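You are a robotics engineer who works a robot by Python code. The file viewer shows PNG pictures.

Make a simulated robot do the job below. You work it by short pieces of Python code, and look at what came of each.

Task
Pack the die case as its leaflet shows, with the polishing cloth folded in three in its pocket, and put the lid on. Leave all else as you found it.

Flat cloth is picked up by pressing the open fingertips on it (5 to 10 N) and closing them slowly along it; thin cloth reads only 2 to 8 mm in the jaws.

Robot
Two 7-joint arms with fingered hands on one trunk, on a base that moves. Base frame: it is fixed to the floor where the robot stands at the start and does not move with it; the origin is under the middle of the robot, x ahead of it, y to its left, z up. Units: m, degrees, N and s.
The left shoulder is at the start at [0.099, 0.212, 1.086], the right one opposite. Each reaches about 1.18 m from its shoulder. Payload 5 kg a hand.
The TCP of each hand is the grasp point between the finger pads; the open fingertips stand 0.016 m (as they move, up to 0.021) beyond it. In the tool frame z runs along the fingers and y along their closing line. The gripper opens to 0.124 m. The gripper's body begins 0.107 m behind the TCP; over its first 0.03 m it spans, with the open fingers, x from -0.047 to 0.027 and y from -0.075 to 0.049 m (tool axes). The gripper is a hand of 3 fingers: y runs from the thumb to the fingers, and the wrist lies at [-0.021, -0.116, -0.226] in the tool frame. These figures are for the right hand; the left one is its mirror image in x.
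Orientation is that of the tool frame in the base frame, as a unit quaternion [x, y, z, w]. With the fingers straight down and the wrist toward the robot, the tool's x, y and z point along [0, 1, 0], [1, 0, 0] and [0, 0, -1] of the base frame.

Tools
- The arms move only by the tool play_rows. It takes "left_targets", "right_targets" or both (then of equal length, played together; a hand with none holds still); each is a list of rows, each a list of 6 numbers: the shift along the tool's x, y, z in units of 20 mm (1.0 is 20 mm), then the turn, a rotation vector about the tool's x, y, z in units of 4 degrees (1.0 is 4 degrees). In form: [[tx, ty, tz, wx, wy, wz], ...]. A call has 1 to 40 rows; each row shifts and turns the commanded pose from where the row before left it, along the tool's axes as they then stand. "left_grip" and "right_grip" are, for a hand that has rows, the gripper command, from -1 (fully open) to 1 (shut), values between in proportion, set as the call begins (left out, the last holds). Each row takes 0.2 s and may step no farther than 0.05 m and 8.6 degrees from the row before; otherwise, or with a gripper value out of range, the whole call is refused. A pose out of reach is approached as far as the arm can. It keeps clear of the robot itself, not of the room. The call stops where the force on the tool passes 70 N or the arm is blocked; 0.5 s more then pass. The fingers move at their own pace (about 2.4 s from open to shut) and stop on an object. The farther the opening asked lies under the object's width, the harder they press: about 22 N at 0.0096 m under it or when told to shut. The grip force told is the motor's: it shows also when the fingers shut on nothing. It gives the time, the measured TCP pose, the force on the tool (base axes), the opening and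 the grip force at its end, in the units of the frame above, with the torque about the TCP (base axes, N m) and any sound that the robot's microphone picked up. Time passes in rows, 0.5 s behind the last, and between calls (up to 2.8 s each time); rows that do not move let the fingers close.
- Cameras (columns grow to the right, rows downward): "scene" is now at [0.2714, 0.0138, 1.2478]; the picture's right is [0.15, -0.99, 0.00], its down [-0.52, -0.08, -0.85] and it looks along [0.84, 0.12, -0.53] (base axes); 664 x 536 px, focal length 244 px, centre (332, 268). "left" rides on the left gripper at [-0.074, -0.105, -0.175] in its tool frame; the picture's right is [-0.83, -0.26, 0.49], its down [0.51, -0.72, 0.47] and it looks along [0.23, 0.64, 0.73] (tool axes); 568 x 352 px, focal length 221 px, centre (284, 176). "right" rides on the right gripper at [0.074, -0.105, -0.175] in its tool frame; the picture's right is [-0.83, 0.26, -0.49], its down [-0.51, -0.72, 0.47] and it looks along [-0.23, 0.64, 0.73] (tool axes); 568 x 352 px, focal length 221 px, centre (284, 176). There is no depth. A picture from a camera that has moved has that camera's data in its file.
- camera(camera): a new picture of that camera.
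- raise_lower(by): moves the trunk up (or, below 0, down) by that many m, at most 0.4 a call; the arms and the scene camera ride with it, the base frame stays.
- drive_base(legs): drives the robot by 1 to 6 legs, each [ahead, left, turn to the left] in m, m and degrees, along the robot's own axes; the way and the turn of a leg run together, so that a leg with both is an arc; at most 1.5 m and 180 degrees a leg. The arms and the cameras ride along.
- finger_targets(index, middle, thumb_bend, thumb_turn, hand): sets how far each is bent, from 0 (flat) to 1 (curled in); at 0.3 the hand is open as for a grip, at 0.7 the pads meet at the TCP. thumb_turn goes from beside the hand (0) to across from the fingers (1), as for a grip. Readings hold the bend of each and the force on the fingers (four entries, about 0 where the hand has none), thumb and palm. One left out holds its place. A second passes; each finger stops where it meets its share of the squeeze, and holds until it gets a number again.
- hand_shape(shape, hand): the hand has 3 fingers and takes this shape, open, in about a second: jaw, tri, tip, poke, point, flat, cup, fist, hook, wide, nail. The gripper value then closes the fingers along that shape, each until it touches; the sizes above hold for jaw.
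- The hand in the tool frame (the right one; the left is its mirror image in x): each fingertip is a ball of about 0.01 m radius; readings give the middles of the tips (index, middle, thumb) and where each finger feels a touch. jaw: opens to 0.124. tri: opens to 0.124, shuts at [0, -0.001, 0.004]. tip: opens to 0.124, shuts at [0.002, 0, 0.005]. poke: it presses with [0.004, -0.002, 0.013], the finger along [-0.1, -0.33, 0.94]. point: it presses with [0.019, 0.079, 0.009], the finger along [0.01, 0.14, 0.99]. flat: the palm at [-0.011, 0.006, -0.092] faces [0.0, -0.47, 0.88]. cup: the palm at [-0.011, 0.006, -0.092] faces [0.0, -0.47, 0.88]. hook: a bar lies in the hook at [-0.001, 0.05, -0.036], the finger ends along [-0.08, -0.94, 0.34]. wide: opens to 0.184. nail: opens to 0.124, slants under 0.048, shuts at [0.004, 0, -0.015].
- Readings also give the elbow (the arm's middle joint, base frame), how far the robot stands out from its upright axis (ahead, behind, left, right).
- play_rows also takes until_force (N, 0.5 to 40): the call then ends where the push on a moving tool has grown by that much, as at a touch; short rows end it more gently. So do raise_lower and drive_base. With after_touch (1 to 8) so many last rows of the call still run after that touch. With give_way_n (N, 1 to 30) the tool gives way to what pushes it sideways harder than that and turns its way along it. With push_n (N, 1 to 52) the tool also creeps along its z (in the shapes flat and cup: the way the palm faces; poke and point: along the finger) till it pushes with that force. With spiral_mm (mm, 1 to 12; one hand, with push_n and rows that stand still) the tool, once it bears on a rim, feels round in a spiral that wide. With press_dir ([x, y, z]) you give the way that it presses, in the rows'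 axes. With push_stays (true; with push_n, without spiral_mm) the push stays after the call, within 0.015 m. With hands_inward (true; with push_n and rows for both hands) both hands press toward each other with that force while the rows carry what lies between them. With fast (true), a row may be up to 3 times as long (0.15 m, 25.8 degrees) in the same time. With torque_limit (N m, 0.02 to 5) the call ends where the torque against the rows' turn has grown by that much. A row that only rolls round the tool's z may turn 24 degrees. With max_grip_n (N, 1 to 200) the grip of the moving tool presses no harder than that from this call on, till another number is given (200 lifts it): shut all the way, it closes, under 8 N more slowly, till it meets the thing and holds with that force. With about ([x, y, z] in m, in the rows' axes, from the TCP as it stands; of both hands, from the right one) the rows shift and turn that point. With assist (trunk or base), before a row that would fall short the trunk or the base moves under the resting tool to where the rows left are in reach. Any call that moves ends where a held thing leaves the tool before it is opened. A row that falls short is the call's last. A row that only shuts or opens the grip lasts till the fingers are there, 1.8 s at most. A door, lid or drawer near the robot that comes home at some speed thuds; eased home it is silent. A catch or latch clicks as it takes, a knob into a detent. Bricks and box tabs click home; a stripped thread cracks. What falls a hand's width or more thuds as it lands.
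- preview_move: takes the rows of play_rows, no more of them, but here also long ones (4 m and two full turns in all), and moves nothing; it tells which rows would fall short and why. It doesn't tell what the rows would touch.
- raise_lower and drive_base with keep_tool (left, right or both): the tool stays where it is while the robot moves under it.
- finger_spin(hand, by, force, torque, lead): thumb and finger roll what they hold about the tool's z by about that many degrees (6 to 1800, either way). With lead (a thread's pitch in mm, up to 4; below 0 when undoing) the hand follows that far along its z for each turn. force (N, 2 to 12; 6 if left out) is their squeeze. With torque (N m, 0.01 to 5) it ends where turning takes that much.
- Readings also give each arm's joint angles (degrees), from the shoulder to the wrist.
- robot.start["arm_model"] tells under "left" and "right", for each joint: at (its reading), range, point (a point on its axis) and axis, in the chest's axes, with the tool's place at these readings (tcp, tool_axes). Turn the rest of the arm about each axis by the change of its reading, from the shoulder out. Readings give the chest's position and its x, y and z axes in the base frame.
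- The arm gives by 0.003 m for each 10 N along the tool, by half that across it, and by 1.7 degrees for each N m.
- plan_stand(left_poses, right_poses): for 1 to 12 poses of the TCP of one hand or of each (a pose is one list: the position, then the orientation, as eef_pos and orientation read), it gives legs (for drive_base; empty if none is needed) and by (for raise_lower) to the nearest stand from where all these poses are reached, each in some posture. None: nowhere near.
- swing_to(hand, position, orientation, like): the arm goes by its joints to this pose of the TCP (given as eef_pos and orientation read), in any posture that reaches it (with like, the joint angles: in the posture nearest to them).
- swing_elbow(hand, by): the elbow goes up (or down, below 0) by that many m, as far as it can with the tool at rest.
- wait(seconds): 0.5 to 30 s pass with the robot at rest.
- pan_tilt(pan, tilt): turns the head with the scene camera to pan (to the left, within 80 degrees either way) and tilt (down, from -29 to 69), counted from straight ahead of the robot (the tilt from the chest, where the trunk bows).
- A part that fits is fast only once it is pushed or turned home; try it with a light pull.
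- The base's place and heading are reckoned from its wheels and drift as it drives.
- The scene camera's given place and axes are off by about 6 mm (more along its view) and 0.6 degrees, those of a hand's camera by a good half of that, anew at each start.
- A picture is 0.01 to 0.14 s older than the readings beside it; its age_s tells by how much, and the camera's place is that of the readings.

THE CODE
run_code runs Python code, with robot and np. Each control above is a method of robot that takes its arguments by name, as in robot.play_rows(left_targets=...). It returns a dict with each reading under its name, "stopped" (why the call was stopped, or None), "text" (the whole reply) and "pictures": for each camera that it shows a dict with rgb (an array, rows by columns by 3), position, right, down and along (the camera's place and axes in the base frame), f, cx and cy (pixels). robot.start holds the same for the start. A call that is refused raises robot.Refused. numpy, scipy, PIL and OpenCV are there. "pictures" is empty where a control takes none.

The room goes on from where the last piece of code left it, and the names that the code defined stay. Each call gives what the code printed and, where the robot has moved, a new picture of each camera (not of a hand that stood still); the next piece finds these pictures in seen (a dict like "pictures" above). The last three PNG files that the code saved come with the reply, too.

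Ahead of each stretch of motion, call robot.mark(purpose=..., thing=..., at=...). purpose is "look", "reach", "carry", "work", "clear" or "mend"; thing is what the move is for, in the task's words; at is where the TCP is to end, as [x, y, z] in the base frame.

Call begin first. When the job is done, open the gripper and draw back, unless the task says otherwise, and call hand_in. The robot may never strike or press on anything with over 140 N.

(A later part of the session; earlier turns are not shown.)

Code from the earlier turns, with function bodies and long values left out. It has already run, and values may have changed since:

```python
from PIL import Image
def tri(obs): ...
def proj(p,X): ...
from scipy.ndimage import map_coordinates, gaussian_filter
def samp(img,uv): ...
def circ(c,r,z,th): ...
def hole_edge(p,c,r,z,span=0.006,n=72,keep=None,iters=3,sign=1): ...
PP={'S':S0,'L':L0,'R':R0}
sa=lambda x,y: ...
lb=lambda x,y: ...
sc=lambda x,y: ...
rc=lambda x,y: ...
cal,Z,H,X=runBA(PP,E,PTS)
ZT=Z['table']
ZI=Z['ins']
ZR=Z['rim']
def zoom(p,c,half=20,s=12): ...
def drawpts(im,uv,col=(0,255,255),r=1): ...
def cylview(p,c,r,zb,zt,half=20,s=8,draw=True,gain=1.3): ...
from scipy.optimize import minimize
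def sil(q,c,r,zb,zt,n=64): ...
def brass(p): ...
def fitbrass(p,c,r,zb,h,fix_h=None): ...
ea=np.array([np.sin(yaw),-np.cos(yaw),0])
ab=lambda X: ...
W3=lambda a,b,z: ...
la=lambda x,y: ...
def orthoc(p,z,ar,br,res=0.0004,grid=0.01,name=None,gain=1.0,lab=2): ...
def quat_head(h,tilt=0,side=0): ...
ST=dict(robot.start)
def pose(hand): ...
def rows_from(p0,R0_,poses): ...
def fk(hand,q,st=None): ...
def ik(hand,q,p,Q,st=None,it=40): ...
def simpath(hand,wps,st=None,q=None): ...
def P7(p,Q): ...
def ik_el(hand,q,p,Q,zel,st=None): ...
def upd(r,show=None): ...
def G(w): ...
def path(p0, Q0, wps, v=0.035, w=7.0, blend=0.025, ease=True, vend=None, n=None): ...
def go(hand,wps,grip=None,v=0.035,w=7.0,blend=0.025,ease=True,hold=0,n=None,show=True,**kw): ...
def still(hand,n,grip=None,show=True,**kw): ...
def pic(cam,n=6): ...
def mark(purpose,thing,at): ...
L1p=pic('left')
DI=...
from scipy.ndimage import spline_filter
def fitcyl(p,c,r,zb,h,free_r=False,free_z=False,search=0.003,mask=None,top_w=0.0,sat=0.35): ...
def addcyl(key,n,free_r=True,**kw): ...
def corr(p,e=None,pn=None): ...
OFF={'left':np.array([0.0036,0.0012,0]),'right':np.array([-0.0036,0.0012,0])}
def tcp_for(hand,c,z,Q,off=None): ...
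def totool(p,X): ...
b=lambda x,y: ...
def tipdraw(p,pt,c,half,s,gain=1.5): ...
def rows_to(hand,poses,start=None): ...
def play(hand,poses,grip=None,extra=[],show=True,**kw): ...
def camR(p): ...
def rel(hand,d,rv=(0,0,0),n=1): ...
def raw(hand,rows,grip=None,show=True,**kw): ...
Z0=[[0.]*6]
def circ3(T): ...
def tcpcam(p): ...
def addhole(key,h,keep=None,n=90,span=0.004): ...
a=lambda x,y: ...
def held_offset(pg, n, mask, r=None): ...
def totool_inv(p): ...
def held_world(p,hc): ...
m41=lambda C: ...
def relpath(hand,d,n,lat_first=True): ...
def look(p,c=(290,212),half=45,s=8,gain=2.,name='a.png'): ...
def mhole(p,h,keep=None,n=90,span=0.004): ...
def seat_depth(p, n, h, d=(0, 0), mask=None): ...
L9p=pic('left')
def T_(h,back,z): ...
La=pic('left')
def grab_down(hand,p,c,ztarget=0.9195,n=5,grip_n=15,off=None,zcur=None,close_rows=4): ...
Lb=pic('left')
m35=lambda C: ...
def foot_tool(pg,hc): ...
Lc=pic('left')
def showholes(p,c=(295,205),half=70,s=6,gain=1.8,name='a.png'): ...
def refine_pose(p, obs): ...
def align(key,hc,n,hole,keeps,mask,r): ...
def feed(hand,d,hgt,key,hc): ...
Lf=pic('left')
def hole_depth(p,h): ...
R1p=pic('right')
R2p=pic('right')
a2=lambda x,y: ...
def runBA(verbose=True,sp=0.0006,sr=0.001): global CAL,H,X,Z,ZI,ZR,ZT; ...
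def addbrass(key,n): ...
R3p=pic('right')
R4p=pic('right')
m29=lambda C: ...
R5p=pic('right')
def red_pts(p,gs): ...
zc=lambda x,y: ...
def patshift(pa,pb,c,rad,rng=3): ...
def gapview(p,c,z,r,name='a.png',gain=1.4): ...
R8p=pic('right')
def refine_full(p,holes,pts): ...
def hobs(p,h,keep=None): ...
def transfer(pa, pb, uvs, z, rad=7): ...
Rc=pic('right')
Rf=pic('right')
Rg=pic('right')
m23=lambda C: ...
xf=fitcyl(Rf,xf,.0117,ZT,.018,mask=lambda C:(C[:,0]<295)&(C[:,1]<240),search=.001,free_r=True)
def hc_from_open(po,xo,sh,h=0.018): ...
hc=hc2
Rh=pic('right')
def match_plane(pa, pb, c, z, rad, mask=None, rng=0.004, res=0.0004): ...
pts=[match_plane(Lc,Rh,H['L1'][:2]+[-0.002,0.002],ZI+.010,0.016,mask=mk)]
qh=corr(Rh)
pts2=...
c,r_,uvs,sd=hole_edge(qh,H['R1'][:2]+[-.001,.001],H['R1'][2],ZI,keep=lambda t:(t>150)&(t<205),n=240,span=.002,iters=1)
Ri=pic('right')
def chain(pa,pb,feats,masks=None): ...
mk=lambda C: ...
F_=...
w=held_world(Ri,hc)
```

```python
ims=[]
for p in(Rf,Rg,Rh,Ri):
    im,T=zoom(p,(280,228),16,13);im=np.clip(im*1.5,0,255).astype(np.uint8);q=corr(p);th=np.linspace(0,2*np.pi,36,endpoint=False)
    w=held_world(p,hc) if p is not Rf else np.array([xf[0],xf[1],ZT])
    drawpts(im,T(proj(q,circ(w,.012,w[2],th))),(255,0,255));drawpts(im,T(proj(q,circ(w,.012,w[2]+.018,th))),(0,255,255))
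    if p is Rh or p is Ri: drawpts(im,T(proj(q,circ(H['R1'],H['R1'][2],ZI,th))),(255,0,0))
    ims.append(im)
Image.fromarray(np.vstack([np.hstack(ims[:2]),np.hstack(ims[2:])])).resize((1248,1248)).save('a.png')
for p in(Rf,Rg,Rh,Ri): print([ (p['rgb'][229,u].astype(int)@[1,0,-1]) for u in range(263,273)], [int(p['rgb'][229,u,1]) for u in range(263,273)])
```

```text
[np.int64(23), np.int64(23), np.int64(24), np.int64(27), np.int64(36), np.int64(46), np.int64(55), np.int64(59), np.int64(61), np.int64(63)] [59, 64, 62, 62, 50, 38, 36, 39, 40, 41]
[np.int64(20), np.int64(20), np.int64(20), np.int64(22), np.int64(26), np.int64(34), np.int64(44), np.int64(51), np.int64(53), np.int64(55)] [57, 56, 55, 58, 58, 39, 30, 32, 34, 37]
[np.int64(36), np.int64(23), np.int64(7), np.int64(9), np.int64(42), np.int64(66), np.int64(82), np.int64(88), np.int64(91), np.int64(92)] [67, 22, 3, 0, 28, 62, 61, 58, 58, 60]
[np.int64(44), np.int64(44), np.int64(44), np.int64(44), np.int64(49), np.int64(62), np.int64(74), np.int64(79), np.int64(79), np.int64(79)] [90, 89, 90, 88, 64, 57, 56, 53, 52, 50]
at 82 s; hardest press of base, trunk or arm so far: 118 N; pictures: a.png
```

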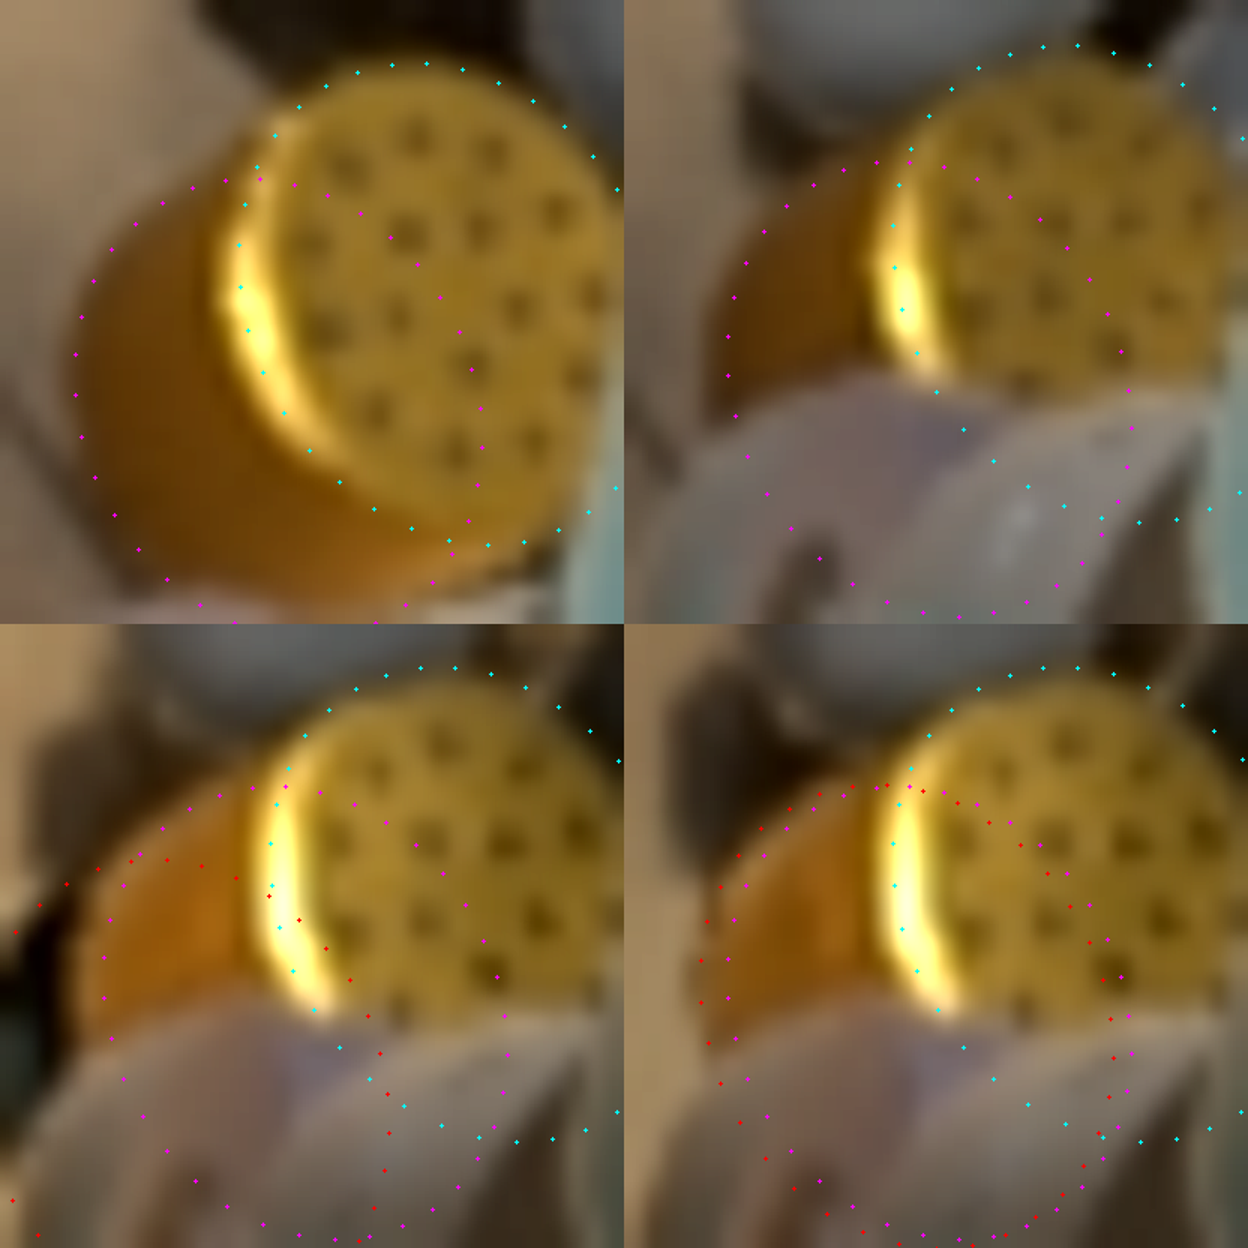

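```python
hc_old=hc.copy()
t,Qt=tcpcam(Rg);hc=hc+camR(corr(Rg)).inv().apply(Qt.apply([0.0007,-0.001,0]))
r=raw('right',rel('right',[0.0012,0.0016,-0.001]))
Rj=pic('right');PP['Rj']=Rj
F_.pop(2);F_.pop(3)
refine_full(Rj,{},chain(Rh,Rj,F_))
w=held_world(Rj,hc);print('foot',w,(w[2]-ZI)*1000,'shift',(H['R1'][:2]-w[:2])*1000)
def ov(p,hc,r,hole,half=16,s=19,gain=1.5,c=None):
    c=c or ((280,228) if p['cam']=='right' else (288,224))
    im,T=zoom(p,c,half,s);im=np.clip(im*float(gain),0,255).astype(np.uint8);q=corr(p);th=np.linspace(0,2*np.pi,36,endpoint=False);w=held_world(p,hc)
    drawpts(im,T(proj(q,circ(w,r,w[2],th))),(255,0,255));drawpts(im,T(proj(q,circ(w,r,w[2]+.018,th))),(0,255,255))
    if hole:drawpts(im,T(proj(q,circ(H[hole],H[hole][2],ZI,th))),(255,0,0))
    return im
Image.fromarray(np.hstack([ov(p,hc,.012,'R1') for p in(Ri,Rj)])).save('a.png')
```

```text
right t 82.3 pos [0.7116 0.0135 0.9465] ab [0.1071 0.025 ] head 85.1 z [-0.002  0.004 -1.   ] F [0.7, -0.1, -1.1] M [-0.02, 0.0, -0.04] w 0.0159 gf 12.3
   q [113.5, 37.3, -87.1, 98.4, 102.9, -56.5, -29.4] elbow [0.4783, -0.4727, 1.1734] ff [7.1, 7.4, 0.0, 0.1, 10.0, 0.1] tips [[0.009, 0.0164, 0.0043], [-0.0162, 0.017, 0.0035], [-0.0005, -0.0168, 0.0027]]
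    ['right_touch: [[0.0041, 0.0104, 0.0036], [-0.0109, 0.0112, 0.0032], [-0.0024, -0.0097, 0.003]]', "right joints allow a turn about the tool's z of: [180.0, -150.0]", 'hardest press of base, trunk or arm so far: 118 N', 'stops so far: 1']
match [0.708 0.08 ] [-0.41 -0.63] 0.9
match [0.66  0.104] [-0.29 -0.75] 0.97
match [0.668 0.173] [-0.6  -0.92] 0.98
match [0.66  0.234] [-0.64 -1.06] 1.0
pn [ 0.39 -0.28  0.05] [0.   0.03 0.02] cost 0.82
foot [0.71711817 0.01737372 0.927808  ] 2.3548816916093562 shift [0.18426233 0.77745527]
at 82 s; hardest press of base, trunk or arm so far: 118 N; pictures: scene, a.png
```

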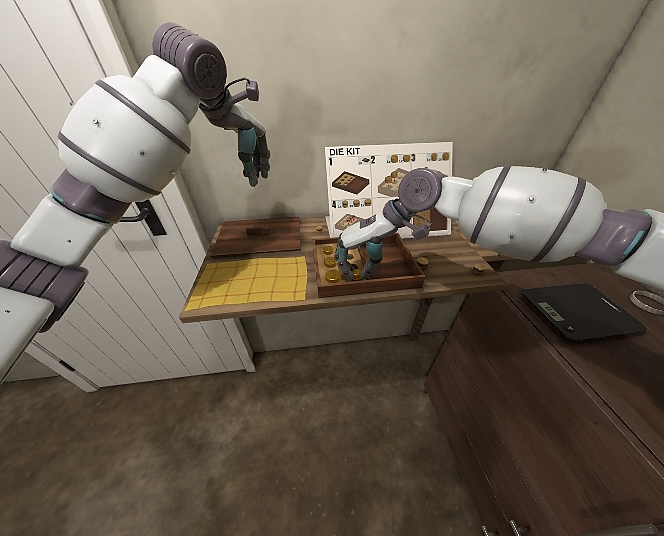

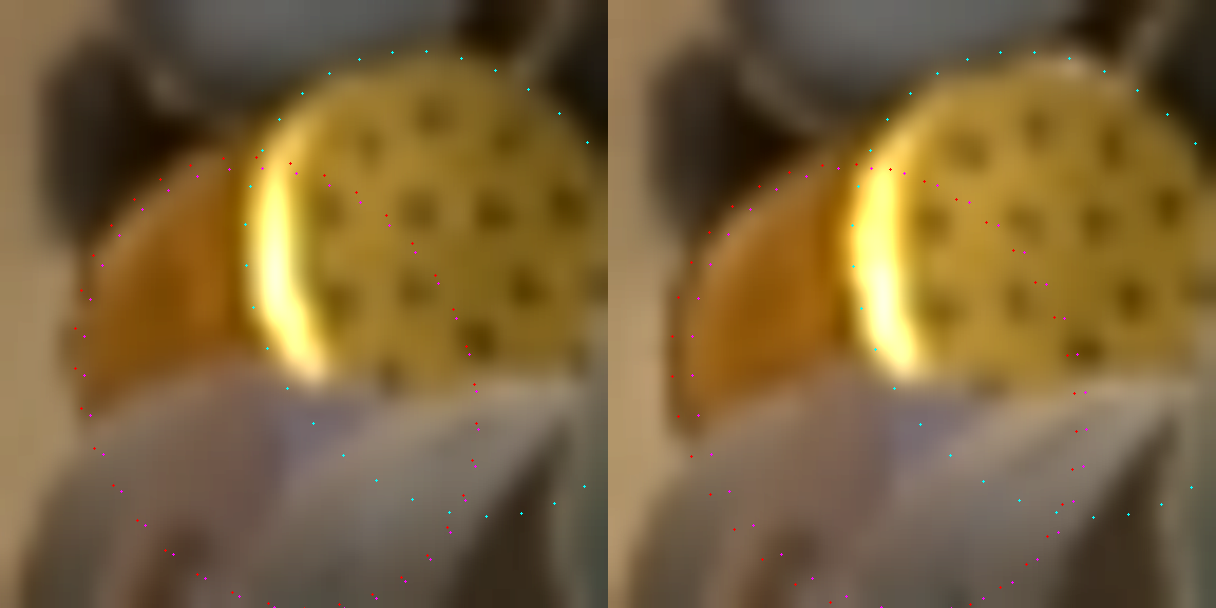

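```python
r=raw('right',rel('right',[0.0007,0.0009,-0.0005])+rel('right',[0,0,-0.007],n=6),until_force=2.5)
Rk=pic('right');PP['Rk']=Rk
refine_full(Rk,{},chain(Rh,Rk,F_))
w=held_world(Rk,hc);print('foot',w,'depth',(ZI-w[2])*1000,'shift',(H['R1'][:2]-w[:2])*1000,patshift(Rg,Rk,(283,224),5,2))
Image.fromarray(np.hstack([ov(p,hc,.012,'R1') for p in(Rj,Rk)])).save('a.png')
```

```text
STOPPED: stopped in row 7 (right hand): the force on the tool changed by as much as was asked; the commanded pose now lies on the row's line, as far along as the tool got
right t 84.2 pos [0.7124 0.0159 0.9401] ab [0.105  0.0264] head 85.1 z [-0.002  0.004 -1.   ] F [-0.5, -0.7, 0.0] M [-0.03, 0.02, 0.0] w 0.0166 gf 12.6
   q [113.0, 37.1, -87.1, 98.1, 102.4, -56.3, -29.5] elbow [0.4778, -0.4724, 1.1666] ff [6.3, 7.5, 0.0, 0.0, 10.3, 0.1] tips [[0.0089, 0.0149, 0.0037], [-0.0151, 0.0165, 0.0043], [-0.0005, -0.0168, 0.0027]]
    ['right_touch: [[0.0039, 0.0108, 0.0036], [-0.011, 0.0107, 0.0036], [-0.0014, -0.0107, 0.0041]]', "right joints allow a turn about the tool's z of: [180.0, -150.0]", 'hardest press of base, trunk or arm so far: 118 N', 'stops so far: 1', "stopped in row 7 (right hand): the force on the tool changed by as much as was asked; the commanded pose now lies on the row's line, as far along as the tool got"]
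match [0.708 0.08 ] [-0.82 -0.62] 0.91
match [0.66  0.104] [-0.56 -0.84] 0.97
match [0.668 0.173] [-0.9  -0.98] 0.98
match [0.66  0.234] [-0.82 -1.28] 0.99
pn [ 0.67 -0.14 -0.12] [0.   0.03 0.01] cost 1.03
foot [0.71803593 0.01922989 0.92144808] depth 4.005044219255849 shift [-0.73349773 -1.07871325] [ 0.96 -0.5   0.4 ]
at 84 s; hardest press of base, trunk or arm so far: 118 N; pictures: scene, right, a.png
```

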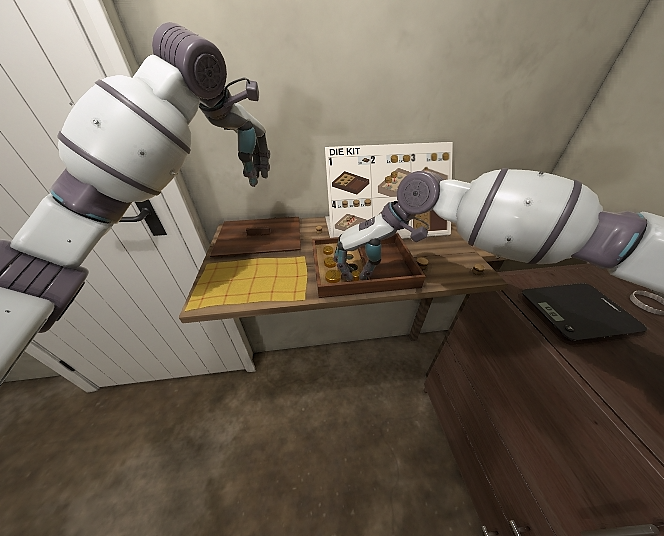

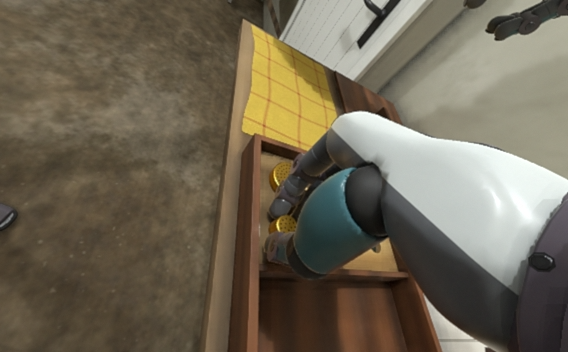

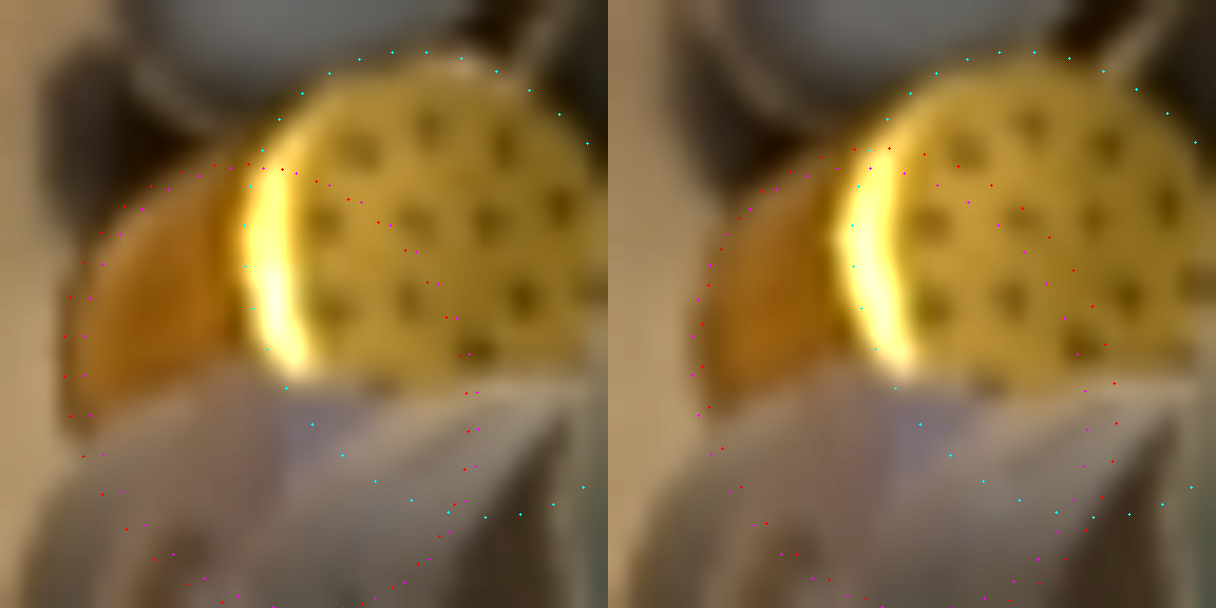

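```python
mark('clear','smallest brass die',ST['right_eef_pos'])
r=raw('right',Z0*2,grip=G(0.027))
Rl=pic('right');print(patshift(Rk,Rl,(283,224),5,4.5))
Image.fromarray(np.hstack([look(p,c=(280,228),half=25,s=12,gain=1.5,name=None) for p in(Rk,Rl)])).save('a.png')
```

```text
right t 85.5 pos [0.7124 0.0161 0.9401] ab [0.1048 0.0264] head 85.1 z [ 0.     0.008 -1.   ] F [-0.7, 1.0, -0.5] M [-0.04, 0.0, 0.01] w 0.0272 gf 0.0
   q [113.0, 37.1, -87.1, 98.1, 102.4, -56.2, -29.5] elbow [0.4778, -0.4724, 1.1666] ff [0.0, 0.0, 0.0, 0.0, 0.8, 0.0] tips [[0.0091, 0.0206, 0.0035], [-0.0161, 0.0218, 0.0037], [0.0007, -0.0244, 0.0026]]
    ['left_mean force: [-0.18, 0.01, 0.34]', 'right_mean force: [0.08, 0.49, 0.88]', 'right_touch: [-, -, [-0.0036, -0.0351, 0.0035]]', "right joints allow a turn about the tool's z of: [180.0, -150.0]", 'hardest press of base, trunk or arm so far: 118 N', 'stops so far: 1']
[ 0.96 -2.5   2.3 ]
at 86 s; hardest press of base, trunk or arm so far: 118 N; pictures: scene, right, a.png
```

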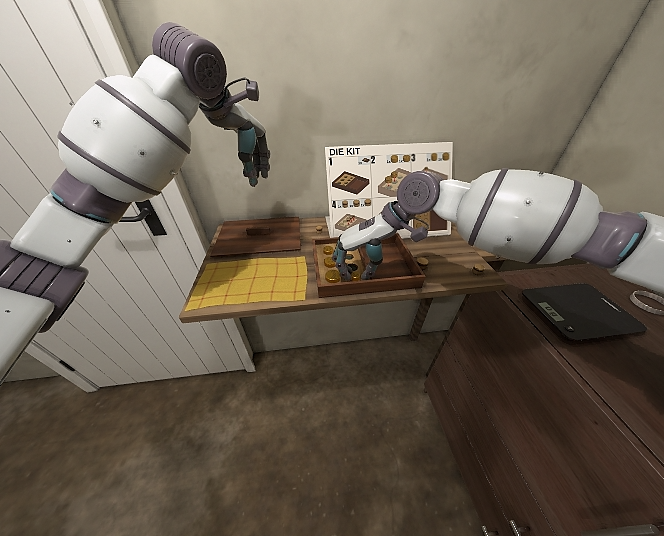

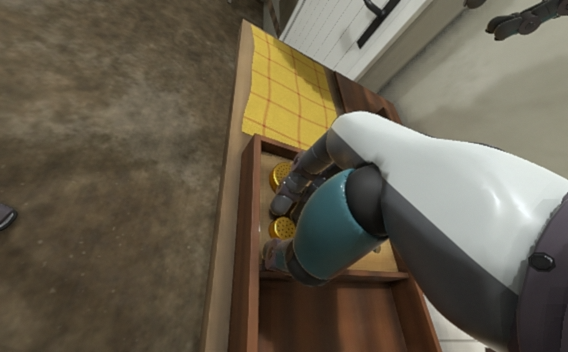

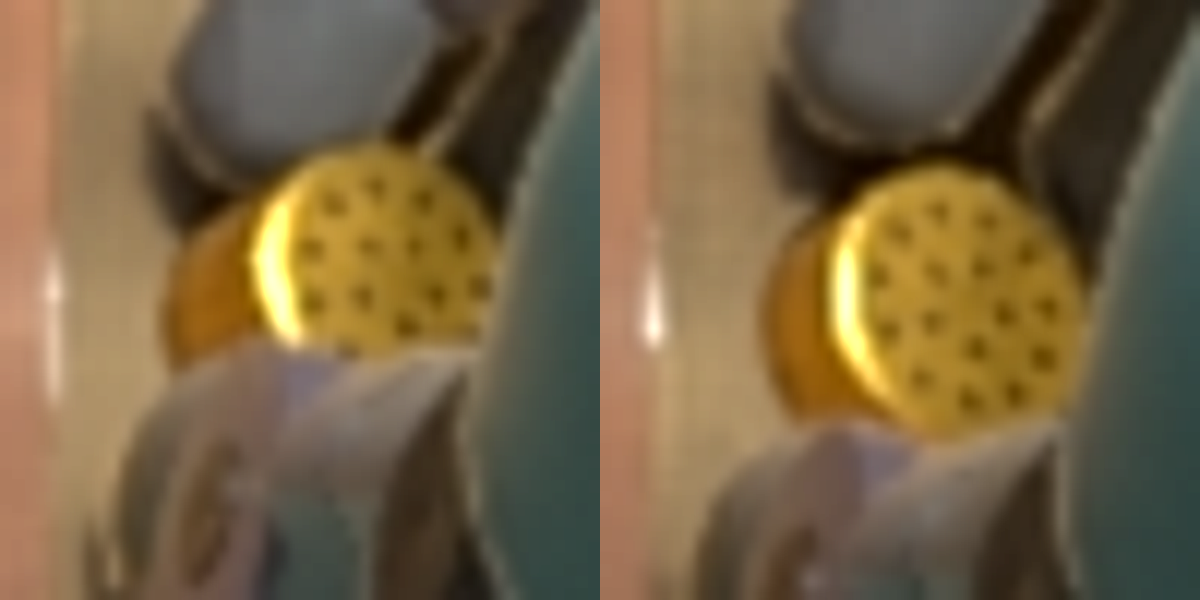

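```python
def topfit(p,c,r,z,keep=None,span=.003):
    a=hole_edge(corr(p),c,r,z,span=span,sign=-1,keep=keep);return a
obs=[]
for nm,p in(('R1',R1p),('R2',R2p),('R3',R3p),('R4',R4p),('Rc',Rc),('Rg',Rg)):
    a=topfit(p,DI['W32'],.016,ZT+.019);print(nm,a[0].round(4),round(2*a[1],4),round(a[3],5));obs.append((corr(p),*proj(corr(p),[*a[0],ZT+.019])))
print(tri(obs))
obs=[]
for nm,p in(('R1',R1p),('R3',R3p),('R4',R4p)):
    a=topfit(p,DI['W26'],.013,ZT+.019);print(nm,a[0].round(4),round(2*a[1],4),round(a[3],5));obs.append((corr(p),*proj(corr(p),[*a[0],ZT+.019])))
print(tri(obs))
obs=[]
for nm,p in(('L1',L1p),('L9',L9p),('La',La),('Lb',Lb),('R5',R5p),('R8',R8p),('Lf',Lf)):
    a=topfit(p,DI['W20'],.010,ZT+.019);print(nm,a[0].round(4),round(2*a[1],4),round(a[3],5));obs.append((corr(p),*proj(corr(p),[*a[0],ZT+.019])))
print(tri(obs))
Image.fromarray(np.hstack([look(R1p,c=(199,177),half=16,s=12,gain=1.3,name=None),look(Rg,c=(202,212),half=32,s=6,gain=1.4,name=None),look(Lb,c=(326,209),half=24,s=8,gain=1.4,name=None),look(R8p,c=(240,124),half=16,s=12,gain=1.4,name=None)])).save('a.png')
```

```text
R1 [ 0.8228 -0.1721] 0.0334 0.00032
R2 [ 0.8229 -0.173 ] 0.033 0.00026
R3 [ 0.8233 -0.1727] 0.0329 0.00022
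R4 [ 0.823  -0.1727] 0.0331 0.00017
Rc [ 0.8213 -0.1723] 0.0332 0.00024
Rg [ 0.8237 -0.1724] 0.033 0.00021
(array([ 0.8226, -0.1728,  0.9213]), array([0.0002, 0.0004, 0.0005, 0.0002, 0.0015, 0.0008]))
R1 [ 0.8161 -0.3294] 0.027 0.00042
R3 [ 0.8165 -0.3284] 0.0272 0.0004
R4 [ 0.8164 -0.3293] 0.0272 0.00033
(array([ 0.8166, -0.3291,  0.9201]), array([0.0001, 0.0004, 0.0005]))
L1 [0.9693 0.1608] 0.0211 0.00063
L9 [0.9694 0.1606] 0.0213 0.00036
La [0.9689 0.1614] 0.021 0.00044
Lb [0.9699 0.1609] 0.0207 0.0004
R5 [0.9675 0.1614] 0.0224 0.00111
R8 [0.9683 0.1617] 0.0216 0.00073
Lf [0.9688 0.1612] 0.0225 0.00076
(array([0.9699, 0.1611, 0.9193]), array([0.0002, 0.0002, 0.0003, 0.0008, 0.0005, 0.0002, 0.0003]))
at 86 s; hardest press of base, trunk or arm so far: 118 N; pictures: a.png
```

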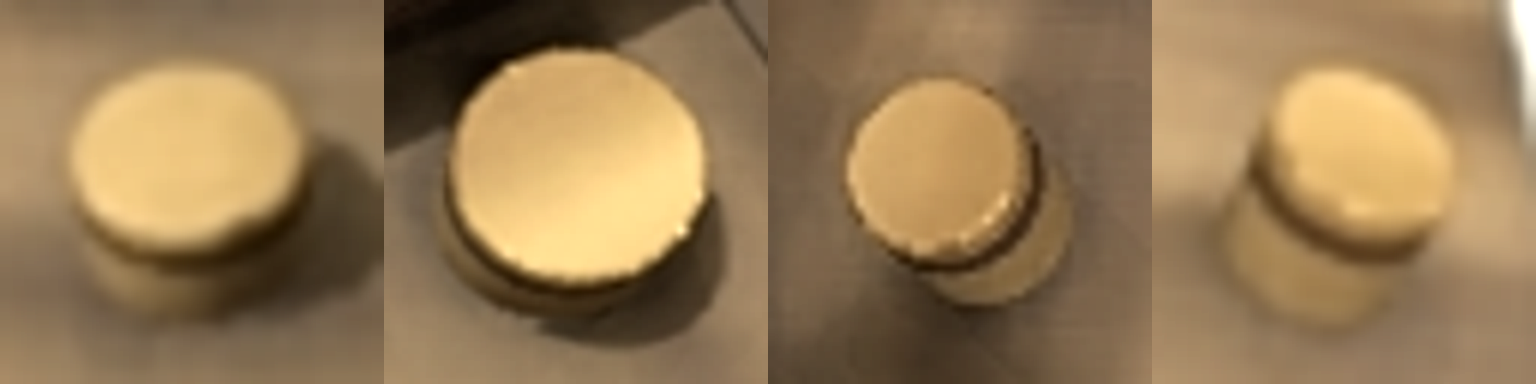

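```python
DI['W32']=[0.8229,-0.1727,0.0162];DI['W26']=[0.8165,-0.3291,0.0132];DI['W20']=[0.9697,0.1611,0.0102]
OFF['right']=np.array([-0.004,0.002,0])
p0,Q0=pose('right');Q=quat_head(12)
hov=tcp_for('right',DI['W32'],0.945,Q)
mark('reach','largest wooden piece',[hov[0],hov[1],0.9195])
r=raw('right',rel('right',np.array([0,0,0.012])-ea*0.001)+rel('right',[0,0,0.016]),show=False)
p0,Q0=pose('right')
r=go('right',[(p0+[0,0,0.015],Q0),(W3(0.18,0.05,0.99),quat_head(55)),(hov+[0,0,0.04]+ea*0.002,quat_head(14)),(hov,Q)],v=0.04,grip=G(0.041))
Rm=pic('right');PP['Rm']=Rm
a=topfit(Rm,DI['W32'],.0165,ZT+.019,keep=lambda t:(t<130)|(t>250));x=a[0];print(a[0],2*a[1],a[3])
t,Qt=tcpcam(Rm);print(t,Qt.inv().apply([x[0],x[1],t[2]]-t))
Image.fromarray(np.hstack([cylview(Rm,x,.0162,ZT,ZT+.019,60,6,gain=1.3),tipdraw(Rm,Rm,(283,215),60,6,1.3)])).save('a.png')
```

```text
right t 89.8 pos [ 0.8218 -0.1704  0.9459] ab [0.3136 0.0824] head 12.0 z [-0.005 -0.003 -1.   ] F [0.0, -0.7, -0.3] M [-0.01, 0.0, 0.03] w 0.0423 gf 0.1
   q [118.5, 48.3, -94.1, 101.5, 61.3, -59.4, 49.6] elbow [0.4234, -0.5462, 1.2064] ff [0.0, 0.1, 0.1, 0.1, 0.1, 0.1] tips [[0.0078, 0.0304, 0.0033], [-0.0163, 0.0303, 0.005], [-0.0004, -0.0314, 0.0028]]
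    ["right joints allow a turn about the tool's z of: [140.0, -190.0]", 'hardest press of base, trunk or arm so far: 118 N', 'stops so far: 1']
[ 0.82244072 -0.17329453] 0.032323080198769664 0.00029248030047084674
[ 0.82238918 -0.16956058  0.94626476] [-0.00366131 -0.00073452  0.0000183 ]
at 90 s; hardest press of base, trunk or arm so far: 118 N; pictures: scene, right, a.png
```

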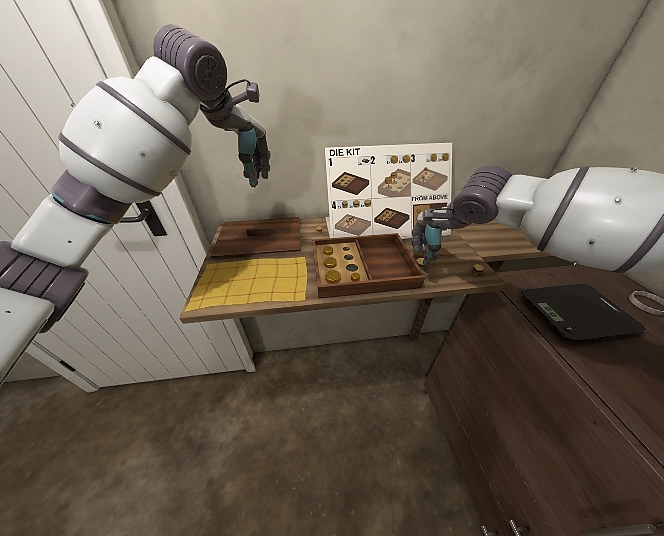

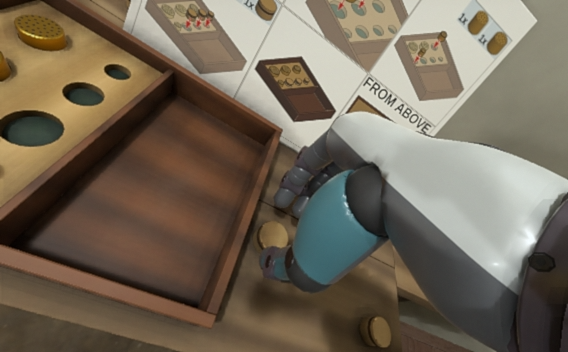

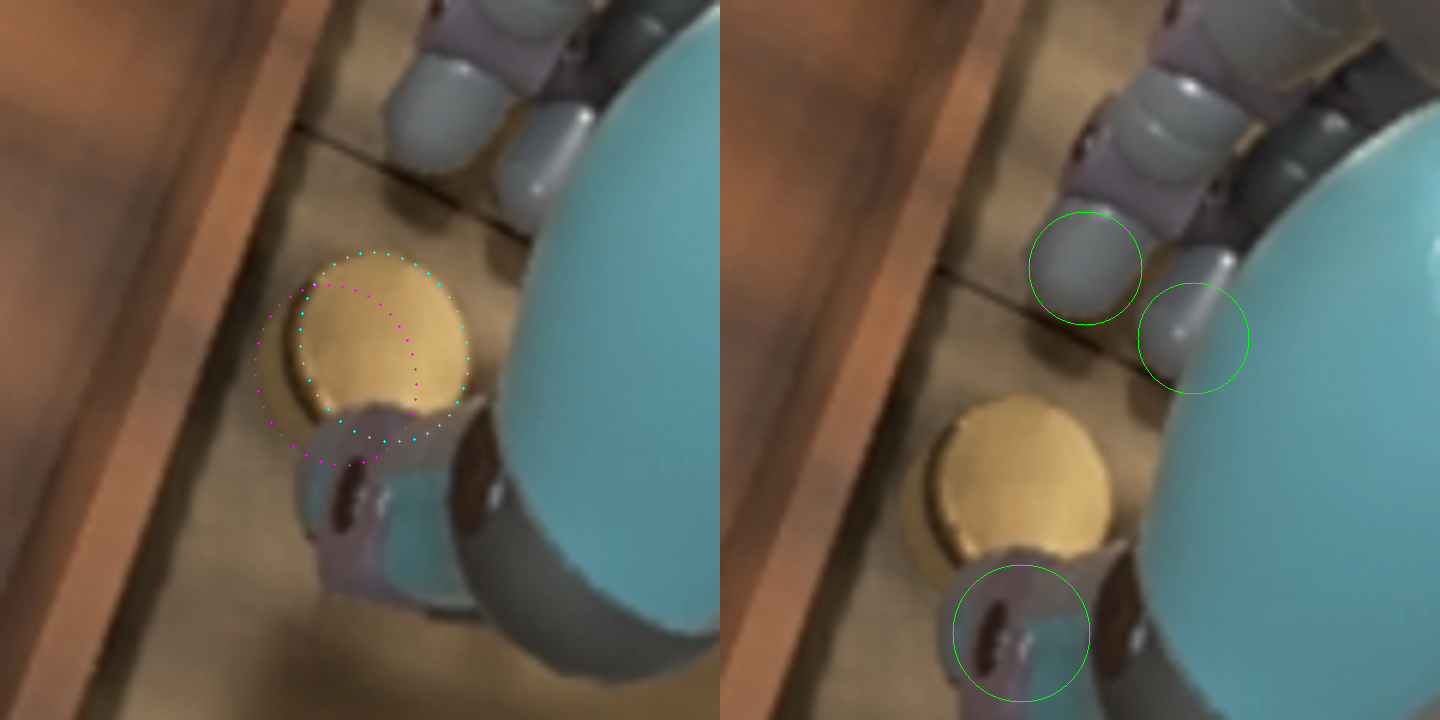

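```python
def grab2(hand,p,c,wcmd,ztarget=0.9195,n=5,off=None,close_rows=4):
    t,Qt=tcpcam(p);o=OFF[hand] if off is None else off
    d=np.array([c[0],c[1],0])-Qt.apply([o[0],o[1],0])-t
    d[2]=ztarget-(t[2]+pose(hand)[0][2])/2;print('move',d.round(4))
    r=raw(hand,relpath(hand,d,n),show=False)
    if r.get('stopped') or np.linalg.norm(ST[hand+'_ft_force'])>3 or max(ST[hand+'_finger forces'])>1.5:
        upd(r,hand);print('NOT CLOSING');return None,None
    po=pic(hand)
    raw(hand,Z0*close_rows,grip=G(wcmd),max_grip_n=15);return po,pic(hand)
Rn,Ro=grab2('right',Rm,x,0.020)
print(circ3(ST['right_touch']))
def fitcap(p,c,r,zb,mask=None,lo=0.0145,hi=0.018,free=False):
    q=corr(p);Gm=spline_filter(gaussian_filter(p['rgb'][...,0].astype(float),0.4),3)
    sm=lambda uv:map_coordinates(Gm,[uv[:,1]-.5,uv[:,0]-.5],order=3,prefilter=False,mode='nearest')
    def cost(x):
        x=np.array(x)/1000;C,N=sil(q,x[:2],x[2] if free else r,zb+lo,zb+hi,96)
        if mask is not None:m=mask(C);C=C[m];N=N[m]
        return -np.mean(np.sqrt(np.clip(sm(C-.5*N)-sm(C+.5*N),0,None)+1))
    g=np.arange(-3,3.1,.5);b=min((cost([c[0]*1000+i,c[1]*1000+j,r*1000]),i,j) for i in g for j in g)
    x0=np.array([c[0]*1000+b[1],c[1]*1000+b[2],r*1000])
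    s=minimize(cost,x0,method='Nelder-Mead',options=dict(initial_simplex=np.vstack([x0,x0+np.eye(3)*.4]),xatol=.01,fatol=1e-6));x=s.x/1000
    if not free:x[2]=r
    return x
for p in(R2p,R4p,Rg):print(fitcap(p,DI['W32'],.0162,ZT,free=True))
xo=fitcap(Rn,x,.0162,ZT,mask=lambda C:(C[:,0]<298)&(C[:,1]<238));xg=fitcap(Ro,x,.0162,ZT,mask=lambda C:(C[:,0]<295)&(C[:,1]<233));print(xo,xg)
Image.fromarray(np.hstack([cylview(Rn,xo,xo[2],ZT,ZT+.018,30,12,gain=1.5),cylview(Ro,xg,xg[2],ZT,ZT+.018,30,12,gain=1.5)])).save('a.png')
```

```text
move [-0.0027 -0.0002 -0.0266]
right t 93.1 pos [ 0.8189 -0.1698  0.9194] ab [0.3123 0.0797] head 12.0 z [-0.005 -0.003 -1.   ] F [0.1, 0.1, -0.7] M [-0.04, -0.02, -0.02] w 0.0257 gf 12.1
   q [117.3, 48.3, -95.5, 101.6, 59.4, -57.7, 51.0] elbow [0.4209, -0.546, 1.198] ff [4.5, 5.6, 0.0, 0.0, 9.8, 0.0] tips [[0.0088, 0.0214, 0.0038], [-0.0161, 0.0217, 0.0055], [0.0016, -0.0223, 0.0028]]
    ['left_mean force: [0.21, 0.05, -0.03]', 'right_mean force: [-0.12, -0.09, 0.23]', 'right_touch: [[0.0048, 0.0154, 0.004], [-0.012, 0.0163, 0.0051], [-0.0007, -0.0157, 0.0031]]', "right joints allow a turn about the tool's z of: [140.0, -190.0]", 'hardest press of base, trunk or arm so far: 118 N', 'stops so far: 1']
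(array([-0.00439607,  0.00098998]), np.float64(0.017094338423176723))
[ 0.82362503 -0.1723486   0.01626279]
[ 0.82377649 -0.17186036  0.0162911 ]
[ 0.82443691 -0.17168546  0.01627775]
[ 0.82403599 -0.17285059  0.0162    ] [ 0.82270587 -0.17313892  0.0162    ]
at 93 s; hardest press of base, trunk or arm so far: 118 N; pictures: scene, right, a.png
```

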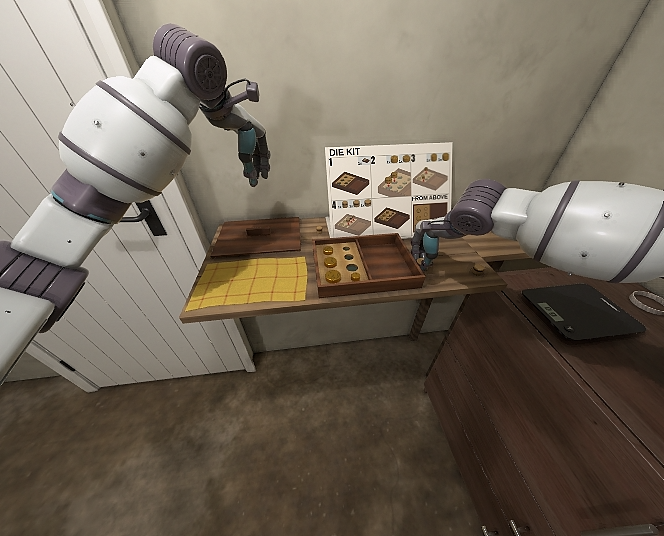

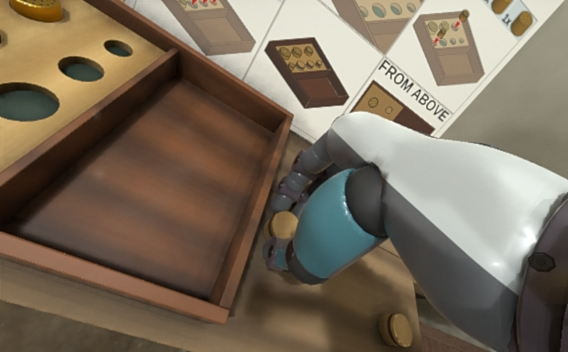

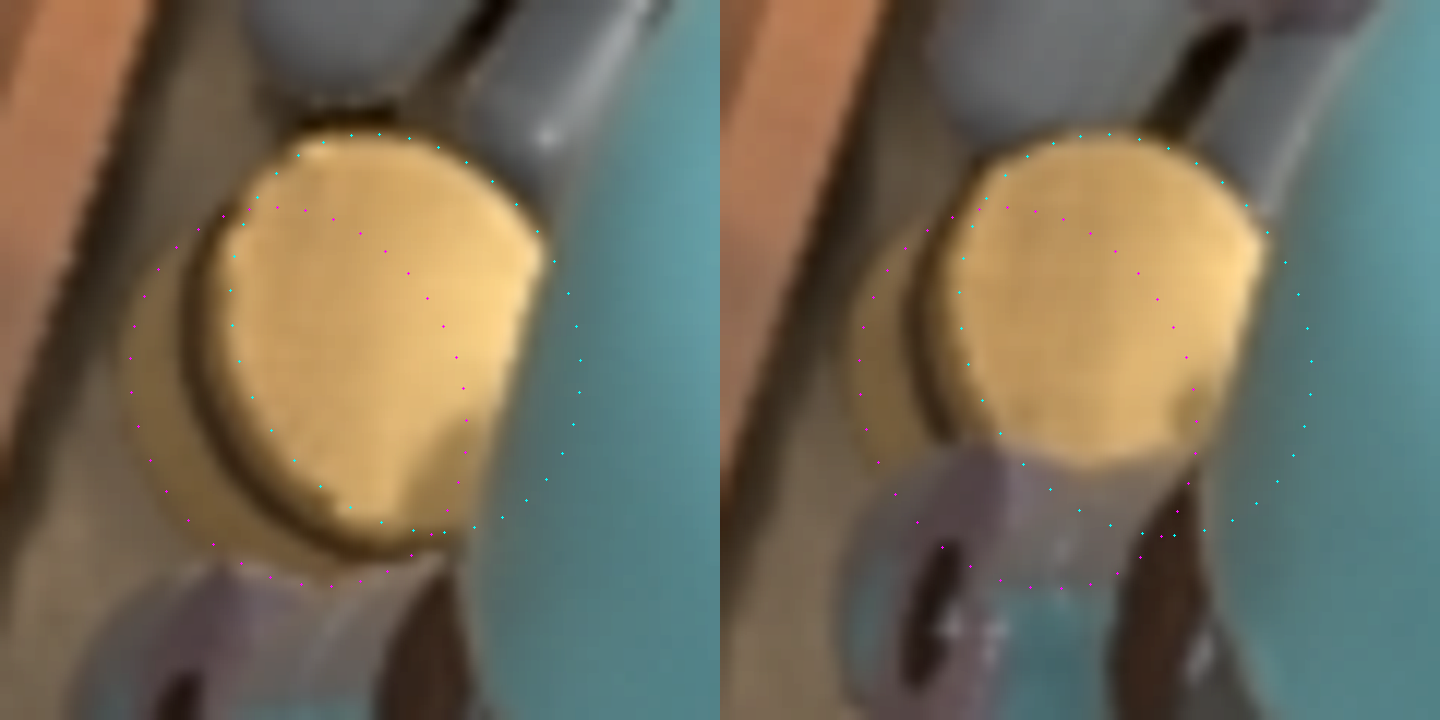

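```python
HW=dict(lo=0.0175,hi=0.0198)
xg=fitcap(Ro,xg,.0162,ZT,mask=lambda C:(C[:,0]<295)&(C[:,1]<233),**HW)
def hc_of(p,x): q=corr(p);return camR(q).inv().apply(np.array([x[0],x[1],ZT])-q['position'])
hc=hc_of(Ro,xg);ft=foot_tool(Ro,hc);print(xg,ft)
im0=cylview(Ro,xg,xg[2],ZT,ZT+.0198,33,12,gain=1.5)
p0,Q0=pose('right');Q=quat_head(60)
end=np.array([*H['R2'][:2],ZI+0.008])-Q.apply(ft)
mark('carry','largest wooden piece',end-[0,0,0.011])
r=go('right',[(p0+[0,0,0.05],Q0),(W3(0.27,0.08,0.988),quat_head(22)),(W3(0.13,0.075,0.985),quat_head(57)),(end+[0,0,0.025],Q),(end,Q)],v=0.038,blend=0.02)
Rp=pic('right');PP['Rp']=Rp
w=held_world(Rp,hc);print('foot',w,'shift',(H['R2'][:2]-w[:2])*1000)
Image.fromarray(np.hstack([im0,showholes(Rp,c=(270,210),half=99,s=4,gain=1.4,name=None)])).save('a.png')
```

```text
[ 0.8216246  -0.17268432  0.0162    ] [-0.00378606  0.00082803  0.01833768]
right t 96.0 pos [0.757  0.0303 0.951 ] ab [0.1029 0.0732] head 60.1 z [ 0.004  0.001 -1.   ] F [0.1, -0.5, -0.5] M [-0.01, 0.04, 0.01] w 0.0251 gf 11.9
   q [116.9, 35.4, -91.1, 98.8, 85.0, -50.8, 4.3] elbow [0.4887, -0.4601, 1.1953] ff [4.9, 5.7, 0.0, 0.0, 10.1, 0.0] tips [[0.0088, 0.0214, 0.0038], [-0.0161, 0.0217, 0.0055], [0.001, -0.0224, 0.0026]]
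    ['right_touch: [[0.005, 0.0149, 0.004], [-0.0128, 0.0168, 0.0046], [-0.0018, -0.0138, 0.0032]]', "right joints allow a turn about the tool's z of: [170.0, -170.0]", 'hardest press of base, trunk or arm so far: 118 N', 'stops so far: 1']
foot [0.7617436  0.03047581 0.93288724] shift [-0.1817045  -0.22270917]
at 96 s; hardest press of base, trunk or arm so far: 118 N; pictures: scene, right, a.png
```

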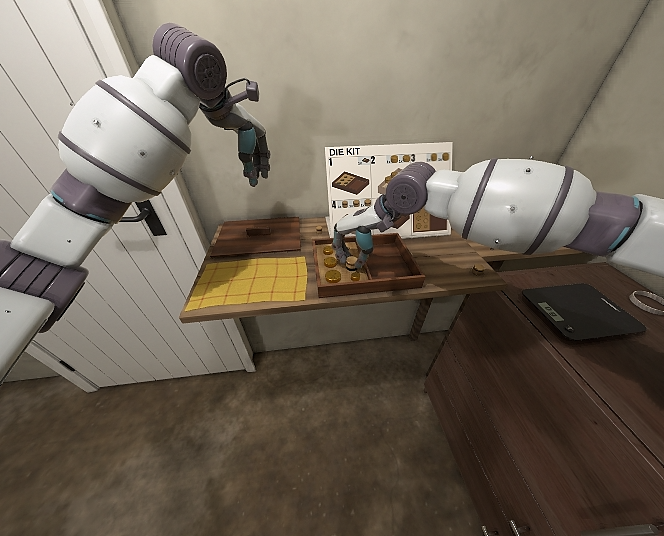

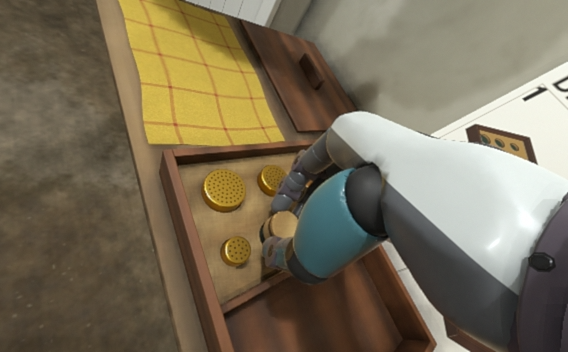

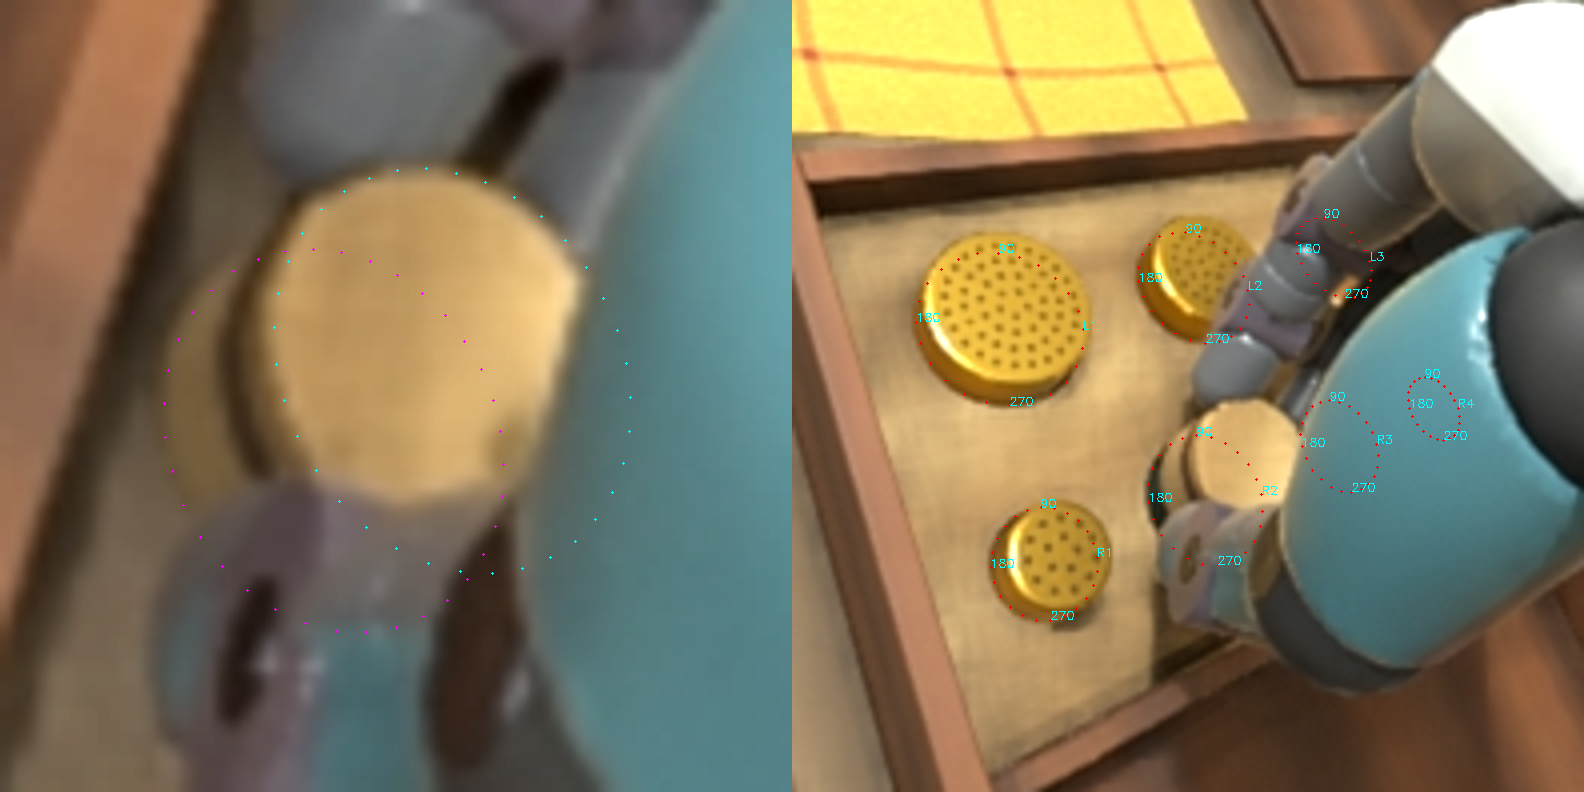

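```python
RD=dict(L1=.0207,L2=.0178,L3=.0147,R1=.0119)
def die_pts(p,hs,masks={}):
    out=[]
    for h in hs:
        x=fitbrass(p,H[h],RD[h],ZI,.010,fix_h=.010) if h not in masks else fitcyl(p,H[h],RD[h],ZI,.010,mask=masks[h])
        print(h,((x[:2]-H[h][:2])*1000).round(2),round(x[2]*2000,1));out.append((np.array([*H[h][:2],ZI+.005]),proj(corr(p),[x[0],x[1],ZI+.005]),0.4))
    return out
def cloth_pts(p,gs): return [(X[g],np.array(uv),0.35) for g,uv in red_pts(p,gs).items()]
def cres(p,h,keep): return hole_edge(corr(p),H[h],H[h][2],ZI,keep=keep,n=240,span=.002,iters=1)[2]
pts=die_pts(Rp,['L1','R1'])+cloth_pts(Rp,['g0','g4','g9','g5','g10'])
refine_full(Rp,{'R2':cres(Rp,'R2',lambda t:(t>135)&(t<195))},pts)
w=held_world(Rp,hc);print('foot',w,(w[2]-ZI)*1000,'shift',(H['R2'][:2]-w[:2])*1000,patshift(Ro,Rp,(277,222),9,2))
Image.fromarray(ov(Rp,hc,.0162,'R2',half=24,s=16)).save('a.png')
```

```text
L1 [-0.59  0.21] 43.0
R1 [-0.41 -0.55] 24.4
g0 [262.9 128. ] [263.1 127.2]
g4 [225.4 129.1] [225.6 128.5]
g9 [175.6 124.7] [175.7 124.1]
g5 [216.2  95.2] [216.2  94.4]
g10 [170.3  87.1] [170.3  86.4]
pn [ 0.48 -0.47 -0.5 ] [ 0.04 -0.   -0.01] cost 3.84
foot [0.76185432 0.03072134 0.93374982] 8.296699664401054 shift [-0.29242542 -0.46823508] [ 0.81 -0.6   0.2 ]
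at 96 s; hardest press of base, trunk or arm so far: 118 N; pictures: a.png
```

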